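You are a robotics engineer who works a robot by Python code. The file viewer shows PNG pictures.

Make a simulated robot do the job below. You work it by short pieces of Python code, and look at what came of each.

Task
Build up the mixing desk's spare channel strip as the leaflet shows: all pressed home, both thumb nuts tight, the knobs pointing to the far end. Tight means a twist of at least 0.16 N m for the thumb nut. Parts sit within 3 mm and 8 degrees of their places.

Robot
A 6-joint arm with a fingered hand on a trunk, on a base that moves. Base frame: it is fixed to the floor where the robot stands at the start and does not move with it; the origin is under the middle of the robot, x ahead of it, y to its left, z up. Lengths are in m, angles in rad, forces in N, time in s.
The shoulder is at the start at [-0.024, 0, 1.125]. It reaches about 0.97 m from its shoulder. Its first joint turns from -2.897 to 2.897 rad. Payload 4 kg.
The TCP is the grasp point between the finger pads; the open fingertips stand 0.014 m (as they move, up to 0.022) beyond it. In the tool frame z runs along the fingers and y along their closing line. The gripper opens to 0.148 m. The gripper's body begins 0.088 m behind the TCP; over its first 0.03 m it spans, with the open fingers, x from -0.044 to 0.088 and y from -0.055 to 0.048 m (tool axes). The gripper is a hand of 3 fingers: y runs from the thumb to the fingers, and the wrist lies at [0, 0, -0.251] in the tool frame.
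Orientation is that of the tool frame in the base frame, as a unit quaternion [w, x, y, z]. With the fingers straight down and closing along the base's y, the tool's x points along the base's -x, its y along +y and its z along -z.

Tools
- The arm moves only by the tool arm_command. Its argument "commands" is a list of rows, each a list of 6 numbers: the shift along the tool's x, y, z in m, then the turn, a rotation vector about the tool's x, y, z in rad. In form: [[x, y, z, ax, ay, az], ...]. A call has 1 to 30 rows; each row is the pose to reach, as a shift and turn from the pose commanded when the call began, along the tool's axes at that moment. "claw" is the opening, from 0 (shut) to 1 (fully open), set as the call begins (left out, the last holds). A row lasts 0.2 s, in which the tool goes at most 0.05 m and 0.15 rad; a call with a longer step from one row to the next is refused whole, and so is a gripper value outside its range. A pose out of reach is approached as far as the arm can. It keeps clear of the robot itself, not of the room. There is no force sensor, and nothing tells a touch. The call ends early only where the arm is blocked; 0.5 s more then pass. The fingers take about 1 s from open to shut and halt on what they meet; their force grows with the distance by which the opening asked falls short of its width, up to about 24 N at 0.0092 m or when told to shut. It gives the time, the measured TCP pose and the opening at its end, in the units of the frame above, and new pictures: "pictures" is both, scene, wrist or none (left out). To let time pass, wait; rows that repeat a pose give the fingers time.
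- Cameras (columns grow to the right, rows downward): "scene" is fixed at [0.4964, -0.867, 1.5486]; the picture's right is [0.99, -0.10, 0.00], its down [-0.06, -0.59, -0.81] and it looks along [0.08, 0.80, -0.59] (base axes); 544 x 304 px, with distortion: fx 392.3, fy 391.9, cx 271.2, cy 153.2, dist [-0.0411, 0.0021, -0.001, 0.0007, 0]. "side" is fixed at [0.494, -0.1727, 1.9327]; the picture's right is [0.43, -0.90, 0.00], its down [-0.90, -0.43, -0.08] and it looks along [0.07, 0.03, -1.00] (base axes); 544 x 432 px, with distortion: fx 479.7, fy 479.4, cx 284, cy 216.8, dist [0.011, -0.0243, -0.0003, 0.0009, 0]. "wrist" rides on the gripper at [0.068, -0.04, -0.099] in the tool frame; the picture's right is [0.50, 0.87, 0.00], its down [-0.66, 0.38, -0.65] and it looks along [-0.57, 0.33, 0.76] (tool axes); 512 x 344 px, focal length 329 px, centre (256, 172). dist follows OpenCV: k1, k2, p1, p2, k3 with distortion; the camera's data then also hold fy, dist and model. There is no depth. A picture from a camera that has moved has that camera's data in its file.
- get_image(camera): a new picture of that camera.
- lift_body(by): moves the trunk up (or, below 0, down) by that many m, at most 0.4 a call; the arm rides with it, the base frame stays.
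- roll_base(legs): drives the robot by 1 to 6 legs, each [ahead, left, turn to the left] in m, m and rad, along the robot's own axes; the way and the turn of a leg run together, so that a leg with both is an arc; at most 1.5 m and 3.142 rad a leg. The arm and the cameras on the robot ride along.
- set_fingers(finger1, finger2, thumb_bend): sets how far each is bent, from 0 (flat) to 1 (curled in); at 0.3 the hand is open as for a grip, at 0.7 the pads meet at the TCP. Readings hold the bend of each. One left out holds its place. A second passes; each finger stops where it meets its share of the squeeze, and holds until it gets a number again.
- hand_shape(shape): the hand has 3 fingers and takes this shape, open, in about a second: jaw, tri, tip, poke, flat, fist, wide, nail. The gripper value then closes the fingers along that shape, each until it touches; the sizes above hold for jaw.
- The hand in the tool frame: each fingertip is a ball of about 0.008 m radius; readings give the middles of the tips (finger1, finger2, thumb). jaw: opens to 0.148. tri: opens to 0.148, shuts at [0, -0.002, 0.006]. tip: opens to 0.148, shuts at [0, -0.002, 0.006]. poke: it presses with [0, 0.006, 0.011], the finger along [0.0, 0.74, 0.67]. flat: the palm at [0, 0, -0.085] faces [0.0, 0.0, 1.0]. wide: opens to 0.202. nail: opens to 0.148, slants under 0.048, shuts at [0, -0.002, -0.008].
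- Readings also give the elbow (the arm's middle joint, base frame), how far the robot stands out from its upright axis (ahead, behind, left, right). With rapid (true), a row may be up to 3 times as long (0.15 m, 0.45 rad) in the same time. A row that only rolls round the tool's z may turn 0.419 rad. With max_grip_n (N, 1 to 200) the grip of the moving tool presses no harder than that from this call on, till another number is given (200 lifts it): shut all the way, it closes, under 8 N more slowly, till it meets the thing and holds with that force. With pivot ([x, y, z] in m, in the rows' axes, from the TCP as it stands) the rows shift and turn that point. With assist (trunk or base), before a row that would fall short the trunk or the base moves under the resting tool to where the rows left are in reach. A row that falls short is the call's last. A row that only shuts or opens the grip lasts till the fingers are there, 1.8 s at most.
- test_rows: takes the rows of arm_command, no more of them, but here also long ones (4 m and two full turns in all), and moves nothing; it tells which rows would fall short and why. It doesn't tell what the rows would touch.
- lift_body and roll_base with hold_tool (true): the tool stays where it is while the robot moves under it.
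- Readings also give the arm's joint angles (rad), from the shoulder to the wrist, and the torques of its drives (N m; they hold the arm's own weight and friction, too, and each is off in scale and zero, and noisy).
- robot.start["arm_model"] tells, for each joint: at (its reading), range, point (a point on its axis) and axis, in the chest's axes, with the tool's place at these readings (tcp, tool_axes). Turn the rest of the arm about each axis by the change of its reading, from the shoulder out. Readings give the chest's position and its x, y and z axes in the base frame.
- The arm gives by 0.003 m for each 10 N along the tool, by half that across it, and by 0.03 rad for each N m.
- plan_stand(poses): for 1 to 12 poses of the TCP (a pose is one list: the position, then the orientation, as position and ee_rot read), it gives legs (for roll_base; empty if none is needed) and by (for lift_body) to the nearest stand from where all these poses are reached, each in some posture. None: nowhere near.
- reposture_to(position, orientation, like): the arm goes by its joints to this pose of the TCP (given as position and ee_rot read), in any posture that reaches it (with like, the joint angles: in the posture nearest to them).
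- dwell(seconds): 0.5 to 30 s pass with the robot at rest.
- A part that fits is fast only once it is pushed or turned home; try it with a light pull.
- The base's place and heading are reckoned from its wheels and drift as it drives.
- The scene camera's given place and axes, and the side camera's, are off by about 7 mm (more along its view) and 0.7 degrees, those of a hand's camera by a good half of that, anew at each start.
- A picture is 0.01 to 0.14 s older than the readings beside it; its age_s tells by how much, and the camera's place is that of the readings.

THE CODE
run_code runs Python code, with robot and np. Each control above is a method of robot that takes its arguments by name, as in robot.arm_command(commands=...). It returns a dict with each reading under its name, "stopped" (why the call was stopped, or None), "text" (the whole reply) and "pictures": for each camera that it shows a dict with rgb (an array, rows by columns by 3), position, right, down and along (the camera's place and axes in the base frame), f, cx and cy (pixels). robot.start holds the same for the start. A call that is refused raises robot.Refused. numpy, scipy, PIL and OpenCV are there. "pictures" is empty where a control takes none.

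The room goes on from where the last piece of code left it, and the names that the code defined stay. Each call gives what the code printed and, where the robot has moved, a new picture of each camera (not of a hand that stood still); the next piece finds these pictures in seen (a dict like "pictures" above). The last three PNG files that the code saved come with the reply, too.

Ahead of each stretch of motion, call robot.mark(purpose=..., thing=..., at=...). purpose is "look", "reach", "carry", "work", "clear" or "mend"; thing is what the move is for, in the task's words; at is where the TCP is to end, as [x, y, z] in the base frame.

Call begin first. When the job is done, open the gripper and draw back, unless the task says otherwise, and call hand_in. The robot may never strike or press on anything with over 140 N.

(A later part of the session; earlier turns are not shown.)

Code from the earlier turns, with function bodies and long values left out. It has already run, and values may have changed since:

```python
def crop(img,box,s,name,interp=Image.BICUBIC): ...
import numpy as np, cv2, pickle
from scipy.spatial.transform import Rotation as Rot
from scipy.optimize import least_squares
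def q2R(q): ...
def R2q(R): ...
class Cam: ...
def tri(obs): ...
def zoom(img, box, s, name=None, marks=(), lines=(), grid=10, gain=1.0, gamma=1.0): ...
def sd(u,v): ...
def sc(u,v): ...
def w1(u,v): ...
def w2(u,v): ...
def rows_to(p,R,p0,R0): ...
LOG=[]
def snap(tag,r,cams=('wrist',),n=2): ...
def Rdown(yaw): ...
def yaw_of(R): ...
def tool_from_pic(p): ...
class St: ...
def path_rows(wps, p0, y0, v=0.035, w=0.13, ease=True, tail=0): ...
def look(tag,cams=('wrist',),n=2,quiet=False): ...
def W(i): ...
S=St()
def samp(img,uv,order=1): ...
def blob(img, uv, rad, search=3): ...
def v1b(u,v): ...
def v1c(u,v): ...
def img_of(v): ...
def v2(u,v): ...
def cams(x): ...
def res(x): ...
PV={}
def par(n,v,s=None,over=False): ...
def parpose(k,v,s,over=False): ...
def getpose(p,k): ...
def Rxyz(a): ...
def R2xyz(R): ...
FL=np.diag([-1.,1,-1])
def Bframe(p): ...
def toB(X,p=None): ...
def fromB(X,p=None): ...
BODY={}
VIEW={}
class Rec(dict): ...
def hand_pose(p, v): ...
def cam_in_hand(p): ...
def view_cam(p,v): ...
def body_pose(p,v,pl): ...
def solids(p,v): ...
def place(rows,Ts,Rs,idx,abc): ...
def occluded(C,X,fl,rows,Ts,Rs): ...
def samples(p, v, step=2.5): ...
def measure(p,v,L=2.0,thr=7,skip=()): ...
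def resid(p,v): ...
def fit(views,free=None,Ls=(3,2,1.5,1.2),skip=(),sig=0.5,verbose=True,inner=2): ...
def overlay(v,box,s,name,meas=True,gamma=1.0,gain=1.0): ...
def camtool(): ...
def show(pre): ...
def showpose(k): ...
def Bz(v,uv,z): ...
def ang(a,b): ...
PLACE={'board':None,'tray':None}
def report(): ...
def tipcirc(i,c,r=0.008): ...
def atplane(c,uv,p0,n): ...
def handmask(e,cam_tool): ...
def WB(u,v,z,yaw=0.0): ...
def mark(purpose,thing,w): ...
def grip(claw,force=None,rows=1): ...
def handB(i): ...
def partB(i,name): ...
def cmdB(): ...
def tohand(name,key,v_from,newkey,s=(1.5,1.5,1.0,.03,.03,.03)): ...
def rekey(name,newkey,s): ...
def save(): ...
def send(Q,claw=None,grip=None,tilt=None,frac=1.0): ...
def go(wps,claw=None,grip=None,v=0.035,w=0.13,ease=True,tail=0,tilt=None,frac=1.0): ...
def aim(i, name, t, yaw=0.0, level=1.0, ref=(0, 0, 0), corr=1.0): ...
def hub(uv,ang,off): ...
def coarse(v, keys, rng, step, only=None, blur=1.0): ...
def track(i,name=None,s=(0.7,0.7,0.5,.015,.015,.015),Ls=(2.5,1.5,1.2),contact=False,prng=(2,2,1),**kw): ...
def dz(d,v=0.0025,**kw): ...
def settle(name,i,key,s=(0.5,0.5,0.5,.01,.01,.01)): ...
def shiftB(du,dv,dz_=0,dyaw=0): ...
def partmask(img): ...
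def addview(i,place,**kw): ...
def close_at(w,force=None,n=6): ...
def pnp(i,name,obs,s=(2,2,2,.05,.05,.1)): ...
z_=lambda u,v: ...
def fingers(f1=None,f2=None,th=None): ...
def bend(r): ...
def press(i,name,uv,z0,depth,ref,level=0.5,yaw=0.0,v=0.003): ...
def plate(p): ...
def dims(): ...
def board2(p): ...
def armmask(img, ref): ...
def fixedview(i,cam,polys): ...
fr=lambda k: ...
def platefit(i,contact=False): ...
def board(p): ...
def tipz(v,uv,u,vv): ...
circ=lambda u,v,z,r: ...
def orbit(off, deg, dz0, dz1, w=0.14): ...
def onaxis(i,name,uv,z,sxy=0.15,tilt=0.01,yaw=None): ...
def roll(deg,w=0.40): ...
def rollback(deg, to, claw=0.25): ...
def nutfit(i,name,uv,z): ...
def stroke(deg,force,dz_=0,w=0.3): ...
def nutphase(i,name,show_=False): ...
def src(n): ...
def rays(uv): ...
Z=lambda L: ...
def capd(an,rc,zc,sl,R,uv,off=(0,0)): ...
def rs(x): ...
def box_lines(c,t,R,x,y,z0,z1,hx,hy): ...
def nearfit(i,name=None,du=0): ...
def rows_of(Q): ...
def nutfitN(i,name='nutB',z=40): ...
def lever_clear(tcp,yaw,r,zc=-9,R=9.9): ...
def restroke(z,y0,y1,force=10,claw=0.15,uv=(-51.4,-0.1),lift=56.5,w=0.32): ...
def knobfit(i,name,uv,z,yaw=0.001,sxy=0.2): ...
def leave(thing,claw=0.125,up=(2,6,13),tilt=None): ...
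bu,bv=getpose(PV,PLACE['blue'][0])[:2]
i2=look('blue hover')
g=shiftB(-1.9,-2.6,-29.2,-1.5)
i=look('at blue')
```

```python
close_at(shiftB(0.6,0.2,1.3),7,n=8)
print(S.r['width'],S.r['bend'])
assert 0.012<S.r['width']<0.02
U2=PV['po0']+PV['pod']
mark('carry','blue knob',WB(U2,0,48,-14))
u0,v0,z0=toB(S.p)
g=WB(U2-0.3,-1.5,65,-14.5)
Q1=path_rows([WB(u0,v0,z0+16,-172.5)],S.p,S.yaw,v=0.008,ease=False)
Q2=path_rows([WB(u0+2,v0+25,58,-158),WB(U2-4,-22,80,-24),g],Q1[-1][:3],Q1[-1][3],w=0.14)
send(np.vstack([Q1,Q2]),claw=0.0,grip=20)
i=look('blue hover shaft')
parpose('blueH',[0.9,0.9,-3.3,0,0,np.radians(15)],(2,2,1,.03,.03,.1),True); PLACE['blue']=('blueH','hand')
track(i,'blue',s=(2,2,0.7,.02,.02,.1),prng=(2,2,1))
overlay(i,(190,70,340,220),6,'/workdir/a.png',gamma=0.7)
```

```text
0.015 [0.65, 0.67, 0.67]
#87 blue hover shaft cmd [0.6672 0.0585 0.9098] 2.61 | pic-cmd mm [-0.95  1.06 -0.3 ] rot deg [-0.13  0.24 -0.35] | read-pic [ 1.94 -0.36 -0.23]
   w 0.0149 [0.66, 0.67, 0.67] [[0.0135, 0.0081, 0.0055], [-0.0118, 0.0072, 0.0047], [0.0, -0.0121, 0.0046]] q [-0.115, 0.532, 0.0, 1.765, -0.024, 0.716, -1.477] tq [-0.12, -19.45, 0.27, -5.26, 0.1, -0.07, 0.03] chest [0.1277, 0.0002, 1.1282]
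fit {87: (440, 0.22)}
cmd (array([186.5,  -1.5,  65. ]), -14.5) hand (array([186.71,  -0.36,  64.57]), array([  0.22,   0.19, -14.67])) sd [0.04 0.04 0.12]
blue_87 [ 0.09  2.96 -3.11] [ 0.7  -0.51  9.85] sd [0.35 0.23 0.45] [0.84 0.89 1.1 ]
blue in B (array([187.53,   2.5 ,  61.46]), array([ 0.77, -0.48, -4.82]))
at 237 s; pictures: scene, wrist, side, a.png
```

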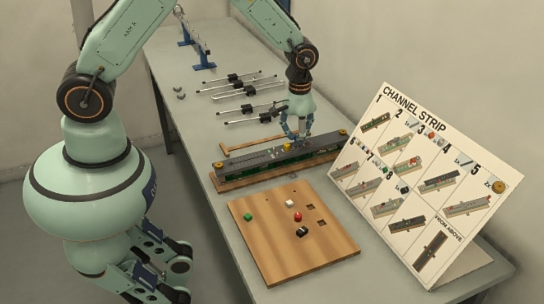

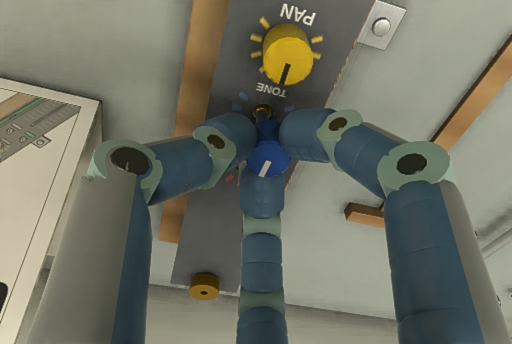

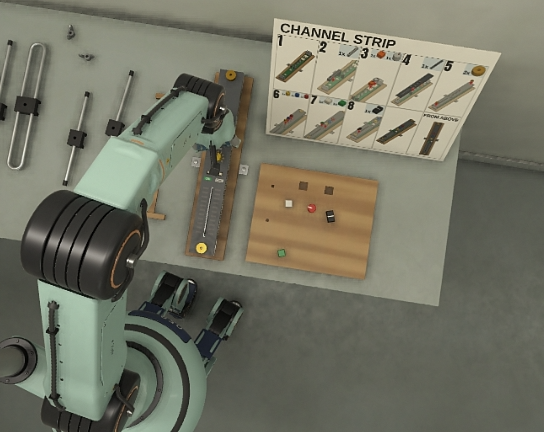

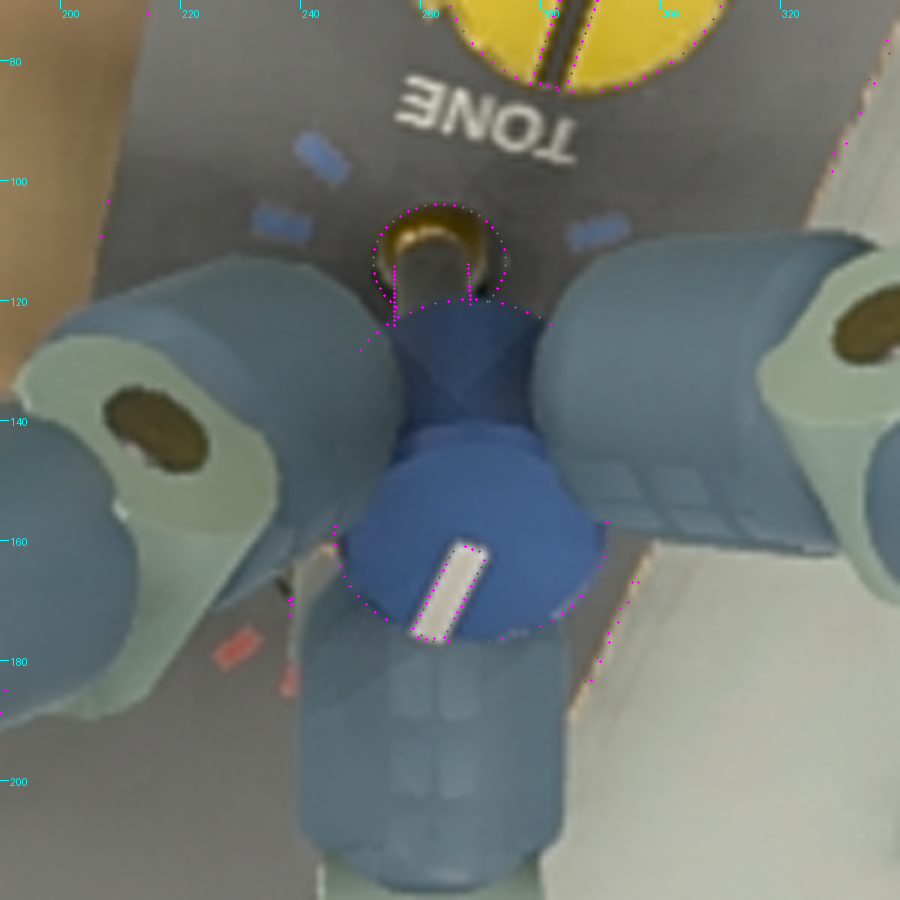

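```python
g,T=aim(87,'blue',(U2,0,58.0),yaw=0,level=0.5)
print(toB(g[:3]),np.degrees(g[3]-PV['B.t']))
mid=list(g); mid[2]+=0.002
go([mid,g],v=0.003,w=0.05,ease=False,tilt=T,frac=0.6)
i=look('blue low')
track(i,'blue',s=(.3,.3,.3,.01,.01,.02),prng=(.25,.25,.5))
overlay(i,(215,90,310,195),8,'/workdir/a.png',gamma=0.7)
```

```text
[186.0187  -4.0385  61.5616] -9.673278847611812
#88 blue low cmd [0.6675 0.0559 0.9064] 7.44 | pic-cmd mm [-1.64  1.28 -0.36] rot deg [-0.09  0.24 -0.07] | read-pic [2.84 0.09 0.67]
   w 0.0149 [0.66, 0.67, 0.67] [[0.0135, 0.0081, 0.0055], [-0.0118, 0.0072, 0.0047], [0.0, -0.0121, 0.0046]] q [-0.113, 0.538, 0.0, 1.766, -0.037, 0.71, -1.557] tq [-0.17, -19.23, 0.26, -5.22, 0.0, -0.02, 0.08] chest [0.1277, 0.0001, 1.1282]
fit {88: (422, 0.22)}
cmd (array([186.02,  -4.04,  61.56]), -9.67) hand (array([185.34,  -2.95,  60.95]), array([-0.18,  0.39, -9.65])) sd [0.04 0.05 0.1 ]
blue_88 [ 0.08  2.95 -3.1 ] [ 0.84 -0.62  9.83] sd [0.17 0.12 0.22] [0.5  0.52 0.77]
blue in B (array([185.89,  -0.06,  57.83]), array([ 0.54, -0.36,  0.18]))
at 238 s; pictures: scene, wrist, side, a.png
```

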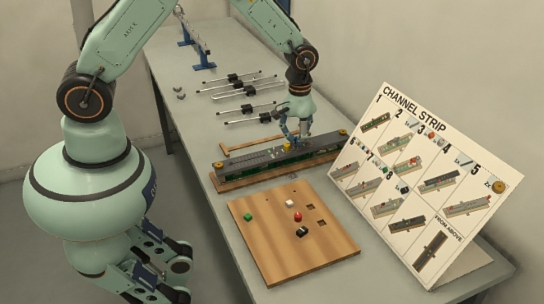

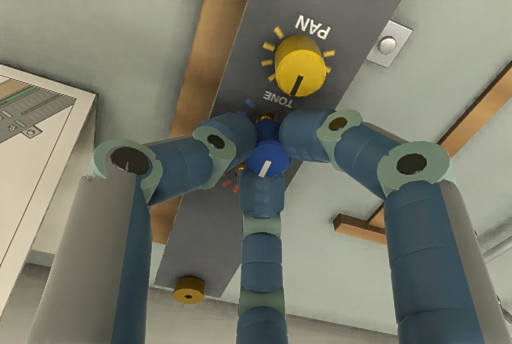

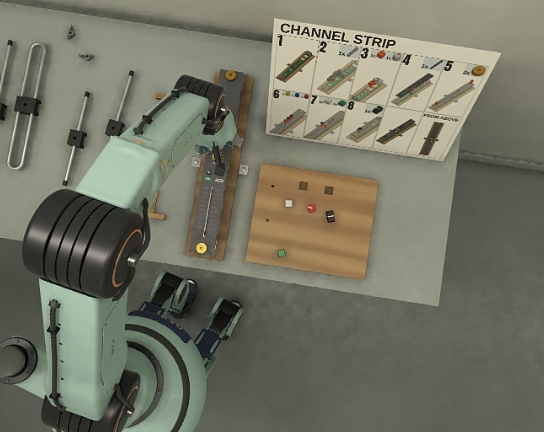

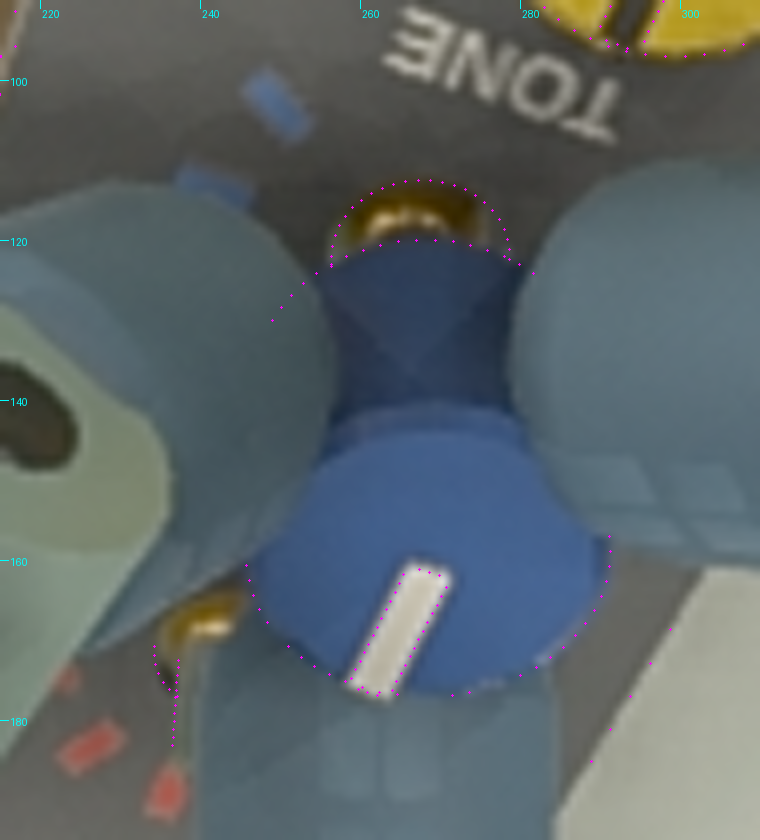

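```python
def knob_press(name,U,du,dv,top_now,over=5.8,pull=8.4):
    D=top_now-45.1+over
    mark('work',name+' knob',shiftB(du,dv,-D))
    go([shiftB(du,dv,-0.8),shiftB(du,dv,-9)],v=0.0025,ease=False)
    err=(np.array(S.r['position'])-S.p)[2]*1e3; print('z err',round(err,1))
    if err>3.5: return None
    go([shiftB(0.2,0.2,-(D-9))],v=0.0022,ease=False)
    i=look(name+' pressed'); knobfit(i,name,(U,0),45.1)
    if abs(getpose(PV,PLACE[name][0])[2]-45.1)>0.9: return i
    dz(pull,v=0.003)
    i=look(name+' pulled'); knobfit(i,name,(U,0),45.3)
    return i
i=knob_press('blue',U2,0.8,0.05,57.8)
overlay(i,(190,40,340,200),6,'/workdir/a.png',gamma=0.7)
```

```text
z err 1.2
#89 blue pressed cmd [0.6684 0.0565 0.8879] 7.44 | pic-cmd mm [-0.66 -0.03  3.03] rot deg [-0.17  0.11 -0.12] | read-pic [-0.03  0.57  0.69]
   w 0.0151 [0.67, 0.67, 0.67] [[0.0128, 0.0076, 0.0037], [-0.0126, 0.0064, 0.0051], [0.0, -0.0104, 0.0052]] q [-0.112, 0.567, 0.0, 1.765, -0.037, 0.681, -1.557] tq [0.15, -14.71, 0.23, -4.16, -0.05, -0.69, 0.05] chest [0.1275, -0.0002, 1.1292]
fit {89: (373, 0.23)}
(array([187.02,  -3.79,  43.06]), -9.67) (array([185.87,  -3.5 ,  46.73]), array([-0.2 ,  0.27, -9.67]))
blue_ax89 [186.83  -0.17  45.17] [ 0.19 -0.02 -1.33] sd [0.18 0.11 0.26] [0.53 0.53 1.  ]
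#90 blue pulled cmd [0.6684 0.0565 0.8963] 7.44 | pic-cmd mm [ 0.2   0.73 -0.91] rot deg [-0.13  0.26 -0.03] | read-pic [ 1.01 -0.7   0.02]
   w 0.015 [0.67, 0.67, 0.67] [[0.0128, 0.0076, 0.0037], [-0.0126, 0.0064, 0.0051], [-0.0005, -0.0122, 0.0049]] q [-0.112, 0.56, 0.0, 1.765, -0.038, 0.691, -1.555] tq [0.42, -20.67, 0.11, -7.01, 0.01, -0.72, -0.01] chest [0.1263, 0.0004, 1.1294]
fit {90: (398, 0.22)}
(array([187.02,  -3.79,  51.46]), -9.67) (array([185.77,  -3.27,  48.66]), array([-0.2 ,  0.43, -9.65]))
blue_ax90 [186.76  -0.08  45.15] [0.17 0.07 0.05] sd [0.18 0.11 0.26] [0.52 0.53 1.02]
at 242 s; pictures: scene, wrist, side, a.png
```

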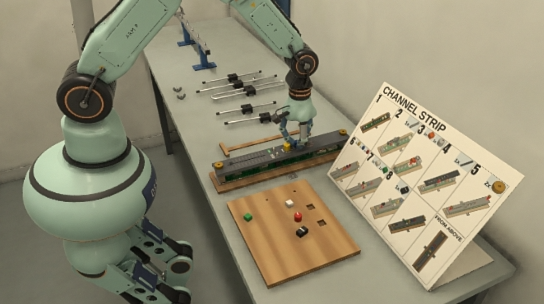

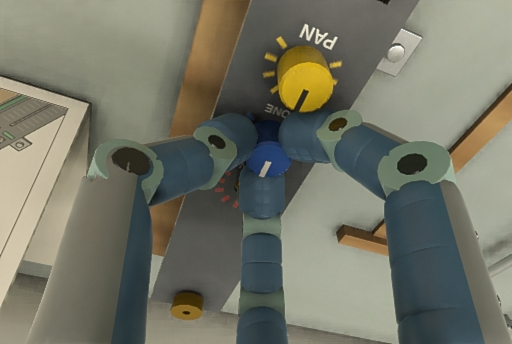

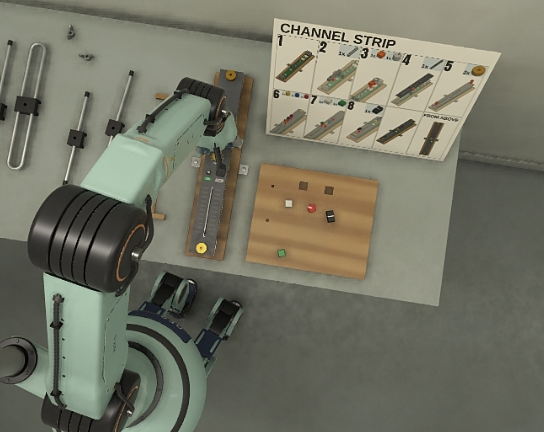

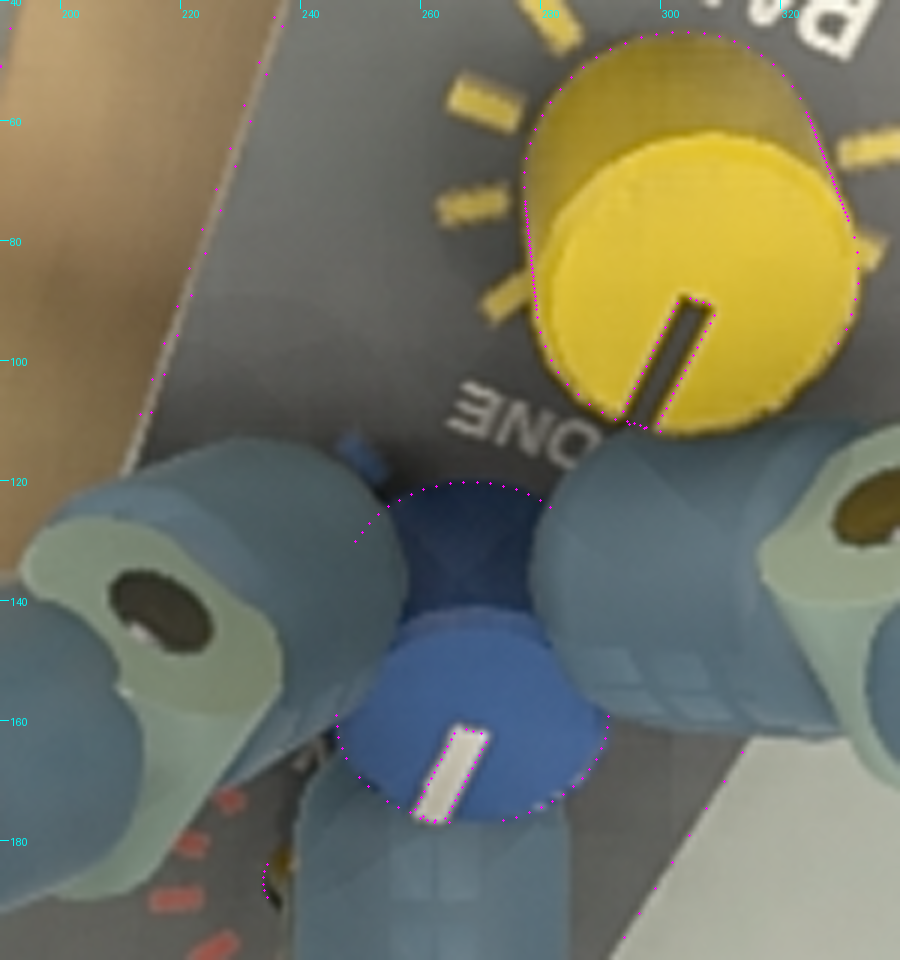

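```python
mark('clear','blue knob',shiftB(0,1.5,13))
send(np.array([shiftB(0,0.5,0),shiftB(0,1.5,2),shiftB(0,1.5,6),shiftB(0,1.5,13)]),claw=0.125)
i=look('blue left',quiet=True)
ru,rv=getpose(PV,PLACE['red'][0])[:2]; print(getpose(PV,PLACE['red'][0]))
g=WB(ru,rv,36,36)
mark('reach','red knob',WB(ru,rv,7.5,36))
go([WB(183,-10,80,-8),WB(ru+10,rv+22,62,32),g],claw=0.2,tilt=np.eye(3))
i2=look('red hover')
knobfit(i,'blue',(U2,0),45.1)
track(i2,'red',s=(1.5,1.5,0.3,.002,.002,.3))
overlay(i2,(130,40,400,310),4,'/workdir/a.png')
```

```text
[  76.4894 -226.3534    2.8246    0.        0.        1.4679]
#92 red hover cmd [ 0.6282 -0.1888  0.8808] 53.11 | pic-cmd mm [-1.5   0.39  0.76] rot deg [-0.14  0.17  0.13] | read-pic [ 2.27 -0.42 -0.59]
   w 0.0312 [0.62, 0.62, 0.61] [[0.0195, 0.01, 0.0057], [-0.019, 0.0118, 0.0056], [-0.0002, -0.0235, 0.0047]] q [0.387, 0.579, 0.0, 1.796, 0.08, 0.646, -2.944] tq [1.37, -18.84, 0.28, -5.58, 0.07, 0.04, 0.03] chest [0.1262, 0.0004, 1.1294]
fit {91: (361, 0.27)}
(array([  76.49, -226.35,   36.  ]), 36.0) (array([186.42,  -0.8 ,  63.44]), array([-0.17,  0.27, -9.71]))
blue_ax91 [186.75   0.05  42.4 ] [ 0.05  0.05 -5.71] sd [0.18 0.14 0.56] [0.56 0.57 2.45]
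fit {92: (394, 0.13)}
cmd (array([  76.49, -226.35,   36.  ]), 36.0) hand (array([  77.23, -225.33,   36.65]), array([ 0.06,  0.08, 36.02])) sd [0.05 0.05 0.08]
red_92 [  76.8  -226.21    2.84] [ 0.01  0.01 84.67] sd [0.08 0.15 0.26] [0.11 0.11 0.95]
red in B (array([  76.8 , -226.21,    2.84]), array([ 0.01,  0.01, 84.67]))
at 246 s; pictures: scene, wrist, side, a.png
```

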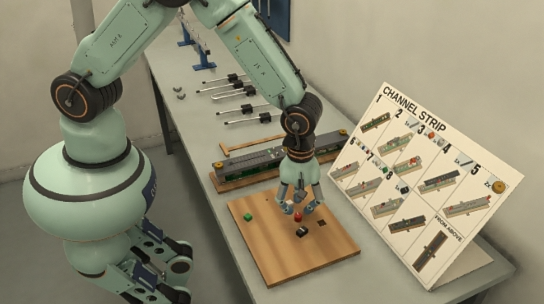

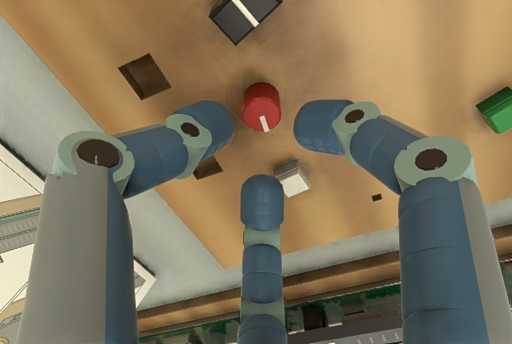

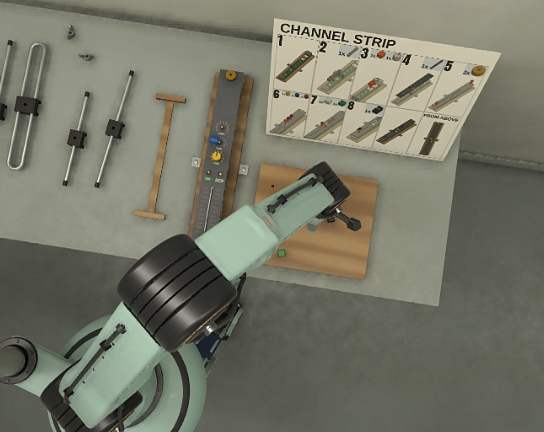

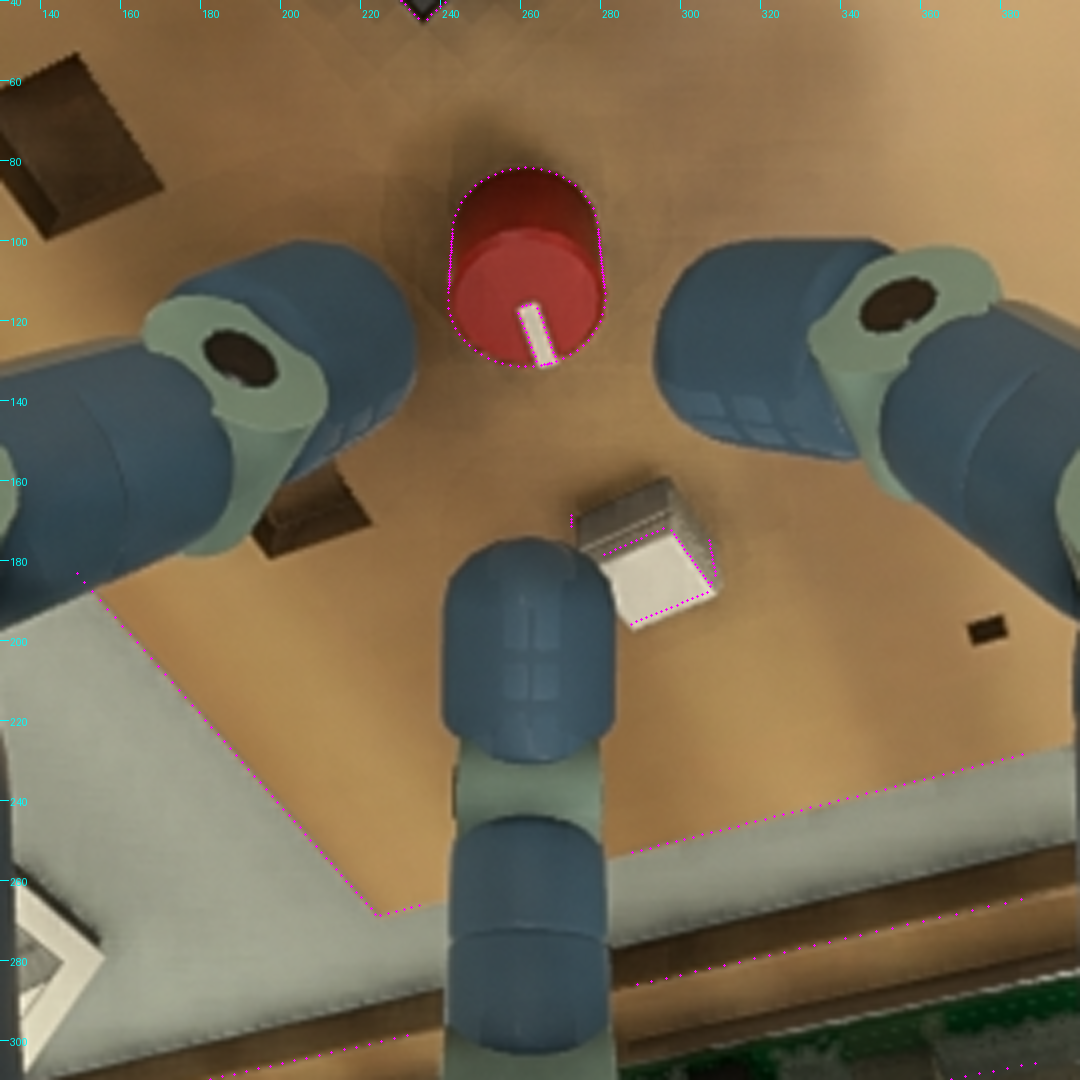

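```python
PLACE['blue']=('blue_ax90','B'); VIEW[91]['place']['blue']=PLACE['blue']
VIEW[91]['maskp']=VIEW[91]['maskp']*0
overlay(91,(200,20,340,180),6,'/workdir/a.png',gamma=0.7)
```

```text
at 246 s; pictures: a.png
```

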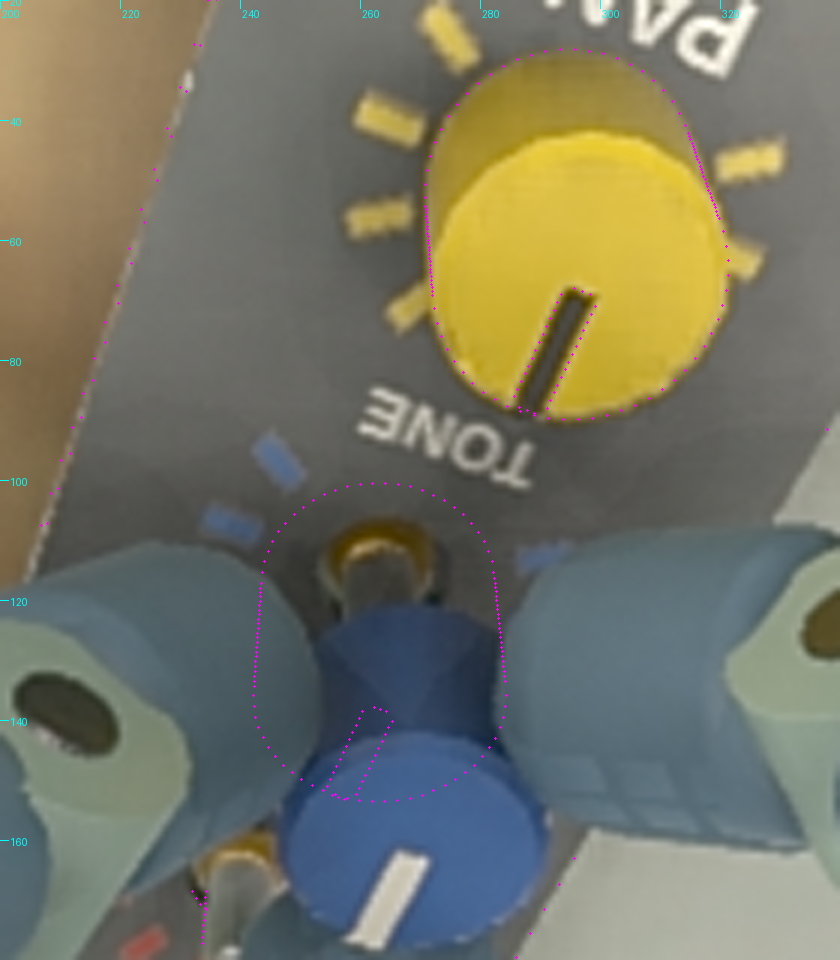

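```python
print(LOG[91]['read']['width'],LOG[91]['read']['bend'],LOG[91]['read']['fingertips'])
print(LOG[84]['read']['width'],LOG[84]['read']['bend'],LOG[84]['read']['fingertips'])
i=look('where is blue',cams=('wrist','side','scene'),n=4,quiet=True)
P=LOG[i]['pics']
zoom(P['side']['rgb'],(185,105,255,190),12,'/workdir/a.png',gamma=0.8)
zoom(P['scene']['rgb'],(265,122,335,165),16,'/workdir/b.png',gamma=0.8)
zoom(W(84),(200,60,340,200),6,'/workdir/c.png',gamma=0.8)
```

```text
0.0188 [0.65, 0.66, 0.66] [[0.0157, 0.0095, 0.0055], [-0.0141, 0.0074, 0.0046], [0.0002, -0.0133, 0.0052]]
0.0181 [0.67, 0.67, 0.65] [[0.0132, 0.0081, 0.0048], [-0.0127, 0.0067, 0.0053], [0.0002, -0.0156, 0.0048]]
at 246 s; pictures: a.png, b.png, c.png
```

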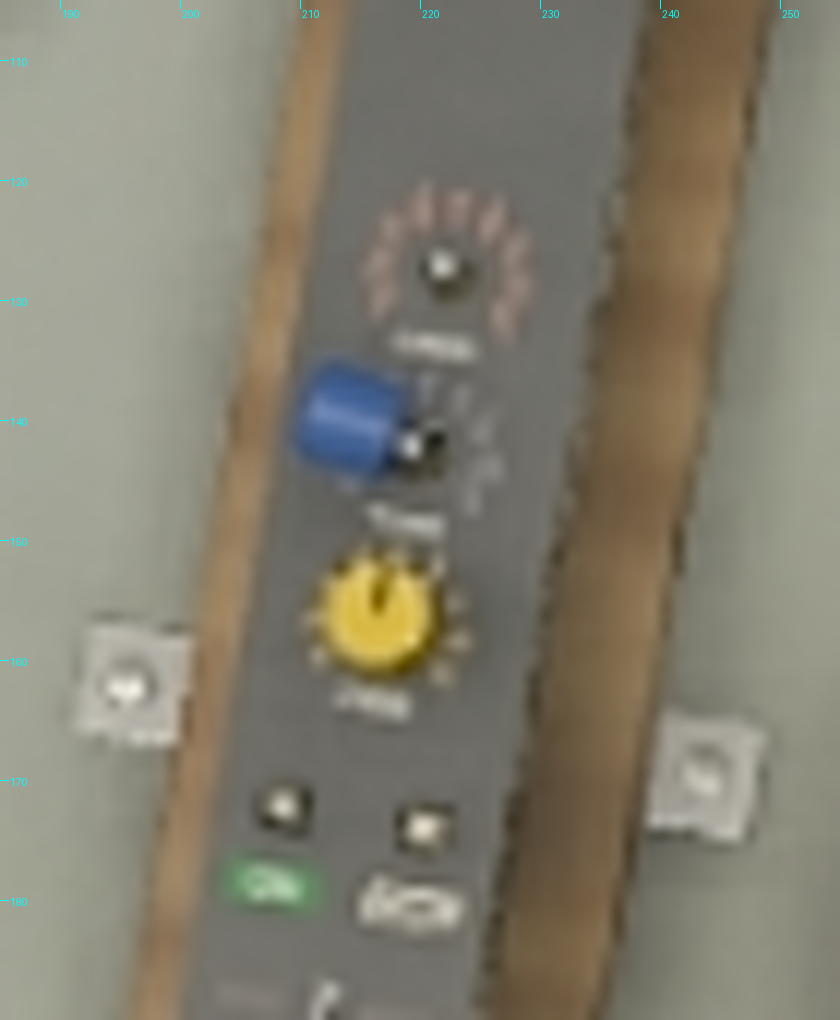

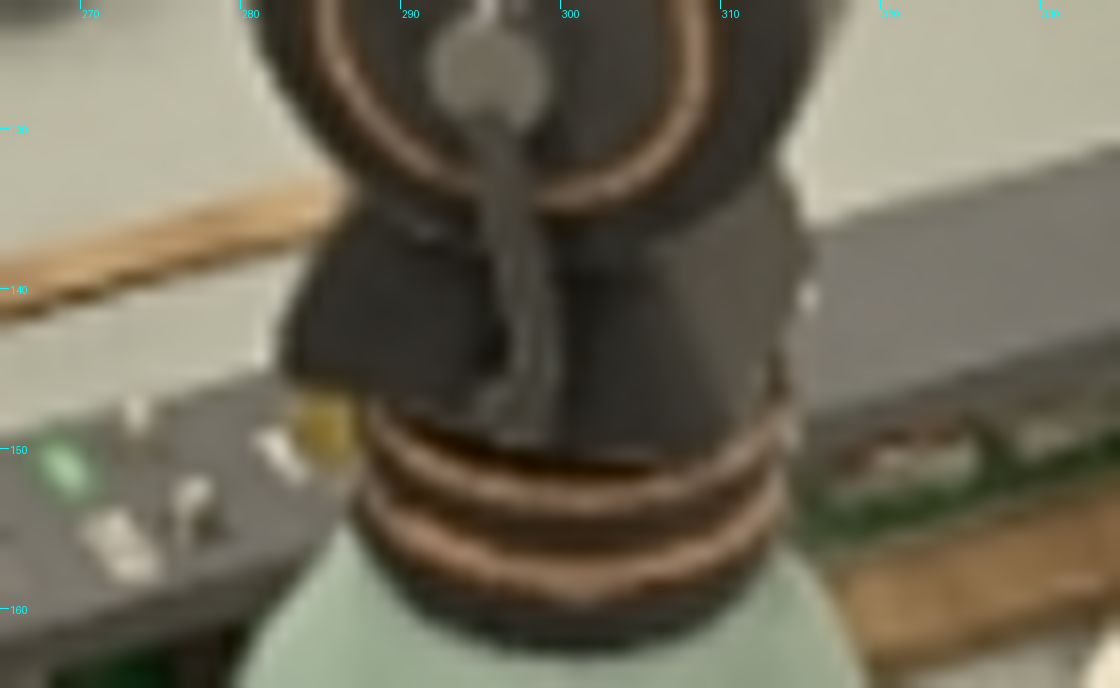

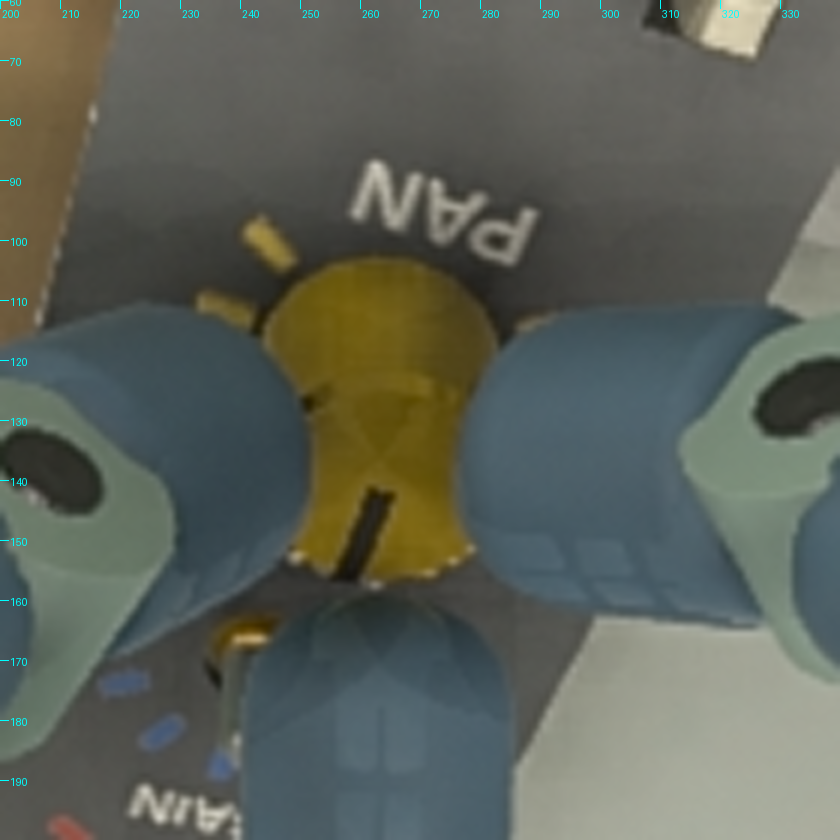

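```python
PLACE['red']=('red_92','B')
g=WB(188,2,78,-8)
mark('mend','blue knob',g)
go([WB(ru+8,rv+18,66,33),WB(178,-25,82,-4),g],claw=0.25)
i=look('blue lying',cams=('wrist','scene','side'))
zoom(W(i),(200,50,340,190),7,'/workdir/a.png',gamma=0.7)
zoom(LOG[i]['pics']['scene']['rgb'],(275,122,325,160),16,'/workdir/b.png',gamma=0.8)
```

```text
#94 blue lying cmd [0.6676 0.0623 0.9228] 9.11 | pic-cmd mm [-1.34 -0.26  0.83] rot deg [ 0.05 -0.01 -0.12] | read-pic [ 0.02 -1.53 -0.56]
   w 0.0384 [0.6, 0.6, 0.59] [[0.0226, 0.0127, 0.0059], [-0.0232, 0.0135, 0.0063], [-0.0004, -0.0273, 0.0065]] q [-0.117, 0.506, 0.0, 1.765, -0.021, 0.738, -1.592] tq [0.06, -18.94, 0.14, -5.32, 0.03, -0.06, 0.03] chest [0.1262, 0.0004, 1.1294]
at 248 s; pictures: scene, wrist, side, a.png, b.png
```

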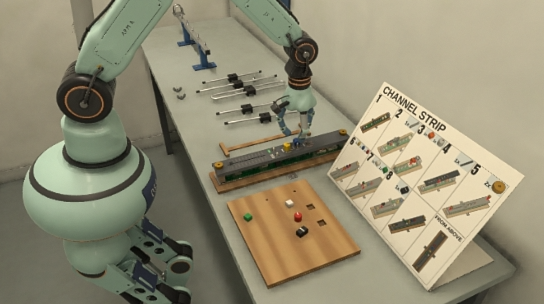

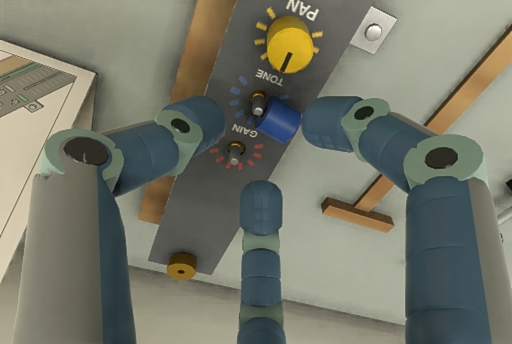

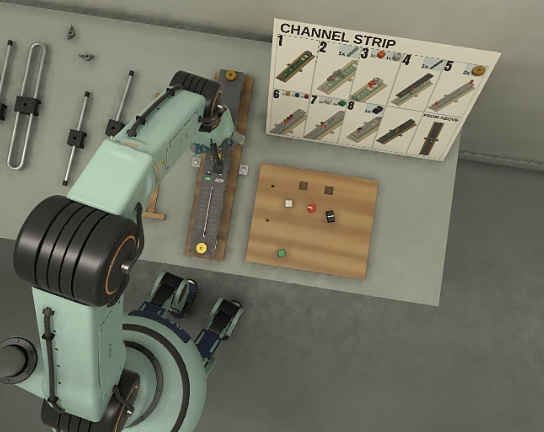

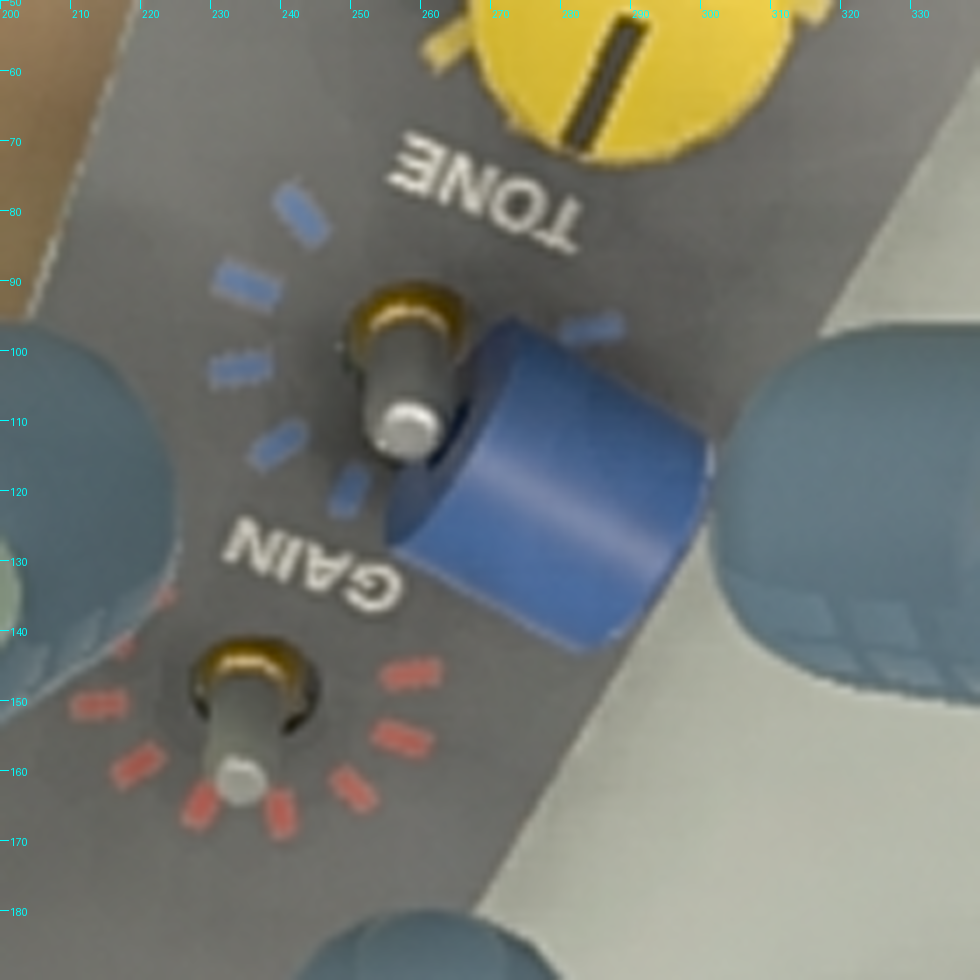

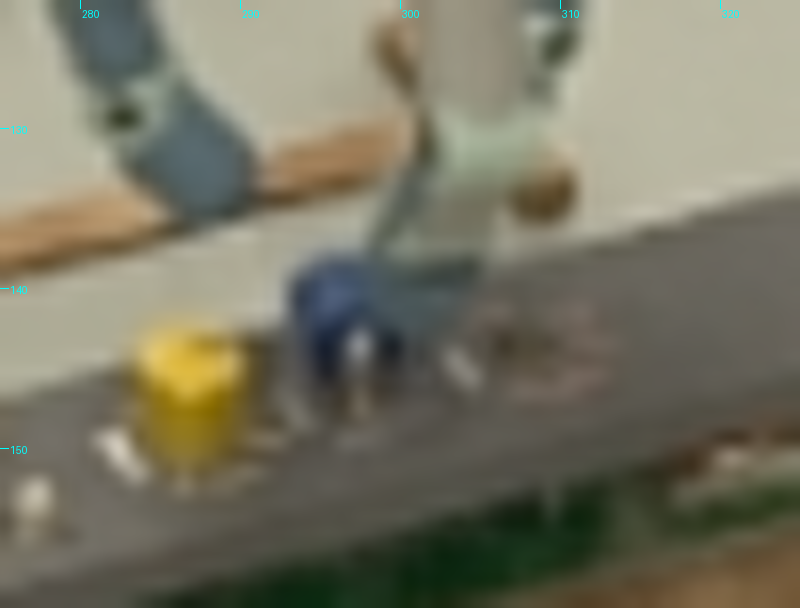

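```python
i=94
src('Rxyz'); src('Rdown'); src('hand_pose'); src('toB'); print(FL)
print(BODY['blue'](PV))
parpose('blueL',[190.5,21.7,35.2,-np.pi/2,0,np.radians(-8)],(2,2,0.2,0.005,0,0.1),True); PLACE['blue']=('blueL','B')
addview(i,PLACE); VIEW[i]['skip']=('blue/ptr',); VIEW[i]['near']=('blue',); VIEW[i]['maskp']*=0
coarse(i,['V%d.%d'%(i,k) for k in range(3)],(3,3,3),(.4,.4,.5),only=('plate','board','yellow'))
print(coarse(i,['blueL.0','blueL.1','blueL.5'],(3,3,.15),(.25,.25,.03),only='blue/'))
fit([i],free=lambda k:k.startswith(('V94.','blueL.')),Ls=(2.5,1.5,1.2)); showpose('blueL'); print(handB(i))
overlay(i,(230,70,320,160),10,'/workdir/a.png',gamma=0.7)
```

```text
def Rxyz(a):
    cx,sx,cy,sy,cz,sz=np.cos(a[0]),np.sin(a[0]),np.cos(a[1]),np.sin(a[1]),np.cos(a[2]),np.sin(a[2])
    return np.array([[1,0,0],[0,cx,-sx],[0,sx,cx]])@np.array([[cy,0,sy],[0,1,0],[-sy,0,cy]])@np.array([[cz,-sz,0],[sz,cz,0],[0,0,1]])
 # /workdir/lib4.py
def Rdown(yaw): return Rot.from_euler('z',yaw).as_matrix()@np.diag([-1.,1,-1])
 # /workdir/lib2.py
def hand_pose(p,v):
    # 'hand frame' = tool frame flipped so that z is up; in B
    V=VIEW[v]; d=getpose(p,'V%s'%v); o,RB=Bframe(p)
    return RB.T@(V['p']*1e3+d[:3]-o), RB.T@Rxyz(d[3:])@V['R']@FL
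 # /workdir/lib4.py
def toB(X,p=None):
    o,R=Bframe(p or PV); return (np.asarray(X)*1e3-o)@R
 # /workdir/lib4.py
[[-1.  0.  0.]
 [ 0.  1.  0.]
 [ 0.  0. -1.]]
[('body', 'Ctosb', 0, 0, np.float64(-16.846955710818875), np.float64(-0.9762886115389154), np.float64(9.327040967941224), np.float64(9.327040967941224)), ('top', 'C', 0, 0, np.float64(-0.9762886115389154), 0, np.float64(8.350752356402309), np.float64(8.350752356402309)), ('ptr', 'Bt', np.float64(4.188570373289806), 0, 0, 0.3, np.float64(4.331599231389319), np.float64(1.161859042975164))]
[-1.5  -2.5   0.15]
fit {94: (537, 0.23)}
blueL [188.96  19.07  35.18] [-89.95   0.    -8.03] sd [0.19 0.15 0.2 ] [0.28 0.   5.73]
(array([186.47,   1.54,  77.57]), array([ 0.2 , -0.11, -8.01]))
at 248 s; pictures: a.png
```

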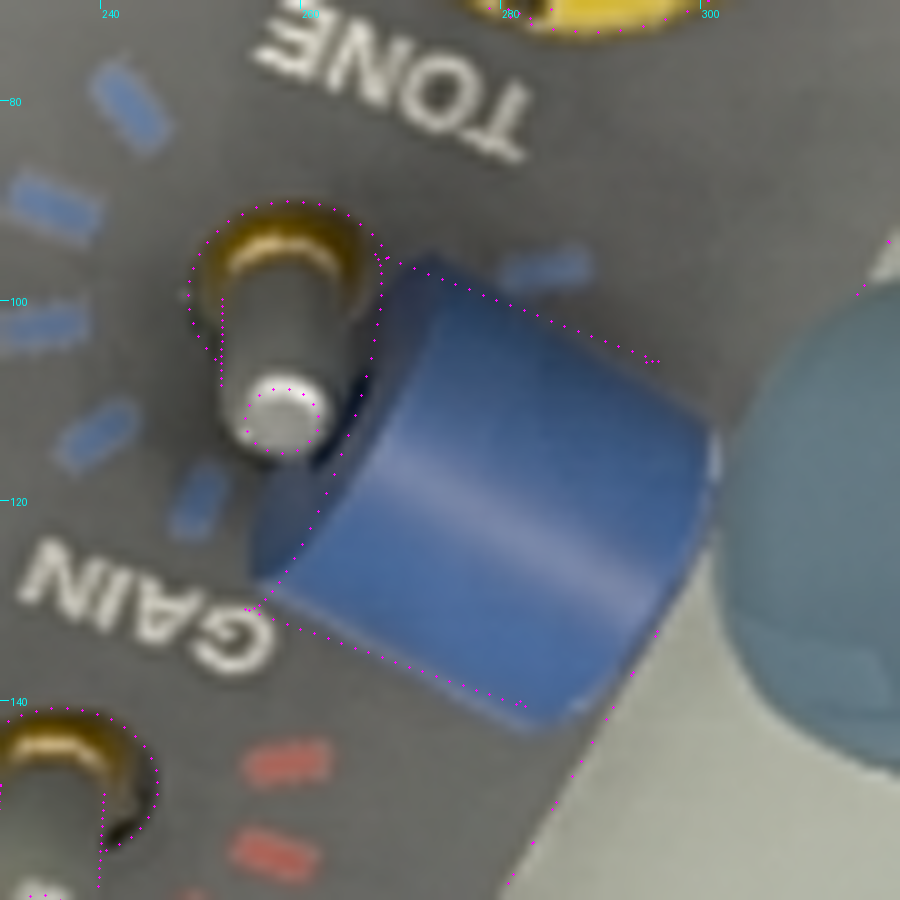

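```python
def knob_hull(c,t,R):
    an=np.linspace(0,2*np.pi,90,endpoint=False); ring=np.c_[np.cos(an),np.sin(an),0*an]
    X=np.vstack([ring*9.33+[0,0,-16.85],ring*9.33+[0,0,-0.98],ring*8.35])
    return cv2.convexHull(c.proj(t+X@R.T).astype(np.float32))[:,0,:]
def hull_res(c,t,R,pts):
    from scipy.spatial import ConvexHull
    an=np.linspace(0,2*np.pi,180,endpoint=False); ring=np.c_[np.cos(an),np.sin(an),0*an]
    X=np.vstack([ring*9.33+[0,0,-16.85],ring*9.33+[0,0,-0.98],ring*8.35])
    E=ConvexHull(c.proj(t+X@R.T)).equations
    return (np.array(pts)@E[:,:2].T+E[:,2]).max(1)
pts=[(230+x/10,70+y/10) for x,y in [(430,254),(560,332),(700,415),(270,590),(400,664),(535,735),(252,560),(262,505),(385,292),(410,262),(720,450),(712,520),(670,610),(610,695),(570,728)]]
c=view_cam(PV,94)
f=lambda x:hull_res(c,np.array([x[0],x[1],35.23]),Rxyz([-np.pi/2,x[2],0]),pts)
so=least_squares(f,[190.5,21,0.15]); print(so.x,np.degrees(so.x[2]),so.fun.round(2))
parpose('blueL',[so.x[0],so.x[1],35.23,-np.pi/2,so.x[2],0],(1,1,0.2,0.005,0.05,0),True)
t,R=body_pose(PV,94,PLACE['blue']); print(t,R[:,2],'bottom',t-16.85*R[:,2])
H=knob_hull(c,t,R); zoom(W(94),(230,70,320,160),10,'/workdir/a.png',gamma=0.7,lines=[list(H)+[H[0]]])
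```

```text
[190.7103  20.6348   0.1799] 10.308345168135157 [ 0.3  -0.4  -0.3  -0.49 -0.19  0.17 -0.33 -0.41 -0.39  0.35  0.14 -0.36 -0.69 -0.11  0.56]
[190.7103  20.6348  35.23  ] [0.1789 0.9839 0.    ] bottom [187.6951   4.0568  35.23  ]
at 248 s; pictures: a.png
```

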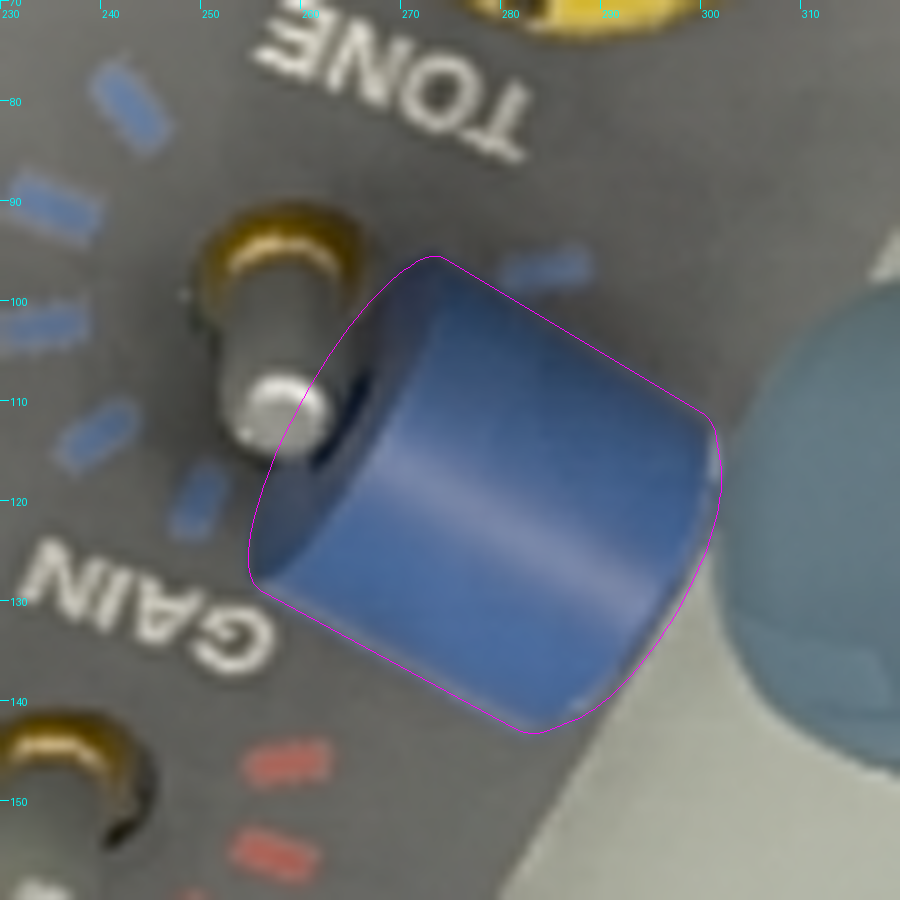

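```python
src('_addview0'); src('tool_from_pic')
s=open('/workdir/lib4.py').read(); k=s.find('def addview'); print(s[k:k+1500])
def RB_(): return Bframe(PV)[1]
def Rz_(d): return Rxyz([0,0,np.radians(d)])
def slant(yaw,al):
    # hand leaning by al (deg) towards its own +y side; gives base-frame tilt matrix
    Z=RB_()@Rz_(yaw); return Z@Rxyz([-np.radians(al),0,0])@Z.T
def rows_T(Q,tilt,frac=1.0):
    t0=Rot.from_matrix(S.tilt).as_rotvec(); t1=Rot.from_matrix(tilt).as_rotvec(); N=len(Q); rows=[]
    for j,x in enumerate(Q):
        T=Rot.from_rotvec(t0+(t1-t0)*min(1,(j+1)/max(1,N*frac))).as_matrix(); R=T@Rdown(x[3])
        rows.append([float(a) for a in list(S.R.T@(x[:3]-S.p))+list(Rot.from_matrix(S.R.T@R).as_rotvec())])
    return rows
tk,Rk=body_pose(PV,94,PLACE['blue']); YW=-10.3; AL=62
RH=Rz_(YW)@Rxyz([-np.radians(AL),0,0])
Pp=tk-4.8*Rk[:,2]+[0,0,3.1]; TC=Pp-RH@[0,11.2,-8.3]; print(Pp,TC)
pre=TC+[2,10,22]
Q=path_rows([WB(*(pre+[0,0,12]),YW),WB(*pre,YW),WB(*TC,YW)],S.p,S.yaw,v=0.005)
print(len(Q)); print(robot.test_rows(commands=rows_T(Q,slant(YW,AL),0.7))['text'])
```

```text
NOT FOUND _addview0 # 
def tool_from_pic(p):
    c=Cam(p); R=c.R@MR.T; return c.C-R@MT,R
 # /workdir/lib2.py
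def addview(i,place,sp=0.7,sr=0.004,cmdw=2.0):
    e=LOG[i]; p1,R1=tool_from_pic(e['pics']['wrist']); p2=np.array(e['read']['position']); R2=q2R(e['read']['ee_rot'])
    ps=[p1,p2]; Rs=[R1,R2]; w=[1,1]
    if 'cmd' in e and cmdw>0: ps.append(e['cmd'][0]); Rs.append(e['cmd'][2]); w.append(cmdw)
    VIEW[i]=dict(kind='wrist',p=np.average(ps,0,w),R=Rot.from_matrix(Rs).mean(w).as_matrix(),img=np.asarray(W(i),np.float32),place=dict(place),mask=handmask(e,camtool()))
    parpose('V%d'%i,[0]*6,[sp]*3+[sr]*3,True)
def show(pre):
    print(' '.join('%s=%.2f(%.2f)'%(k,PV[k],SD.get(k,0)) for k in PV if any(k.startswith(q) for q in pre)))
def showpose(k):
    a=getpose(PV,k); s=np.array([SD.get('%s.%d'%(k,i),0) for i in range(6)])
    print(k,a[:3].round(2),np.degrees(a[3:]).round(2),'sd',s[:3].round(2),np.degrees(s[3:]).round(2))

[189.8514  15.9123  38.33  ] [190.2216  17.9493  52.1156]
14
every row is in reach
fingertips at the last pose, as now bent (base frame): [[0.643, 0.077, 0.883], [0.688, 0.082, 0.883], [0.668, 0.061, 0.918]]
at 248 s; pictures: scene, wrist, side
```

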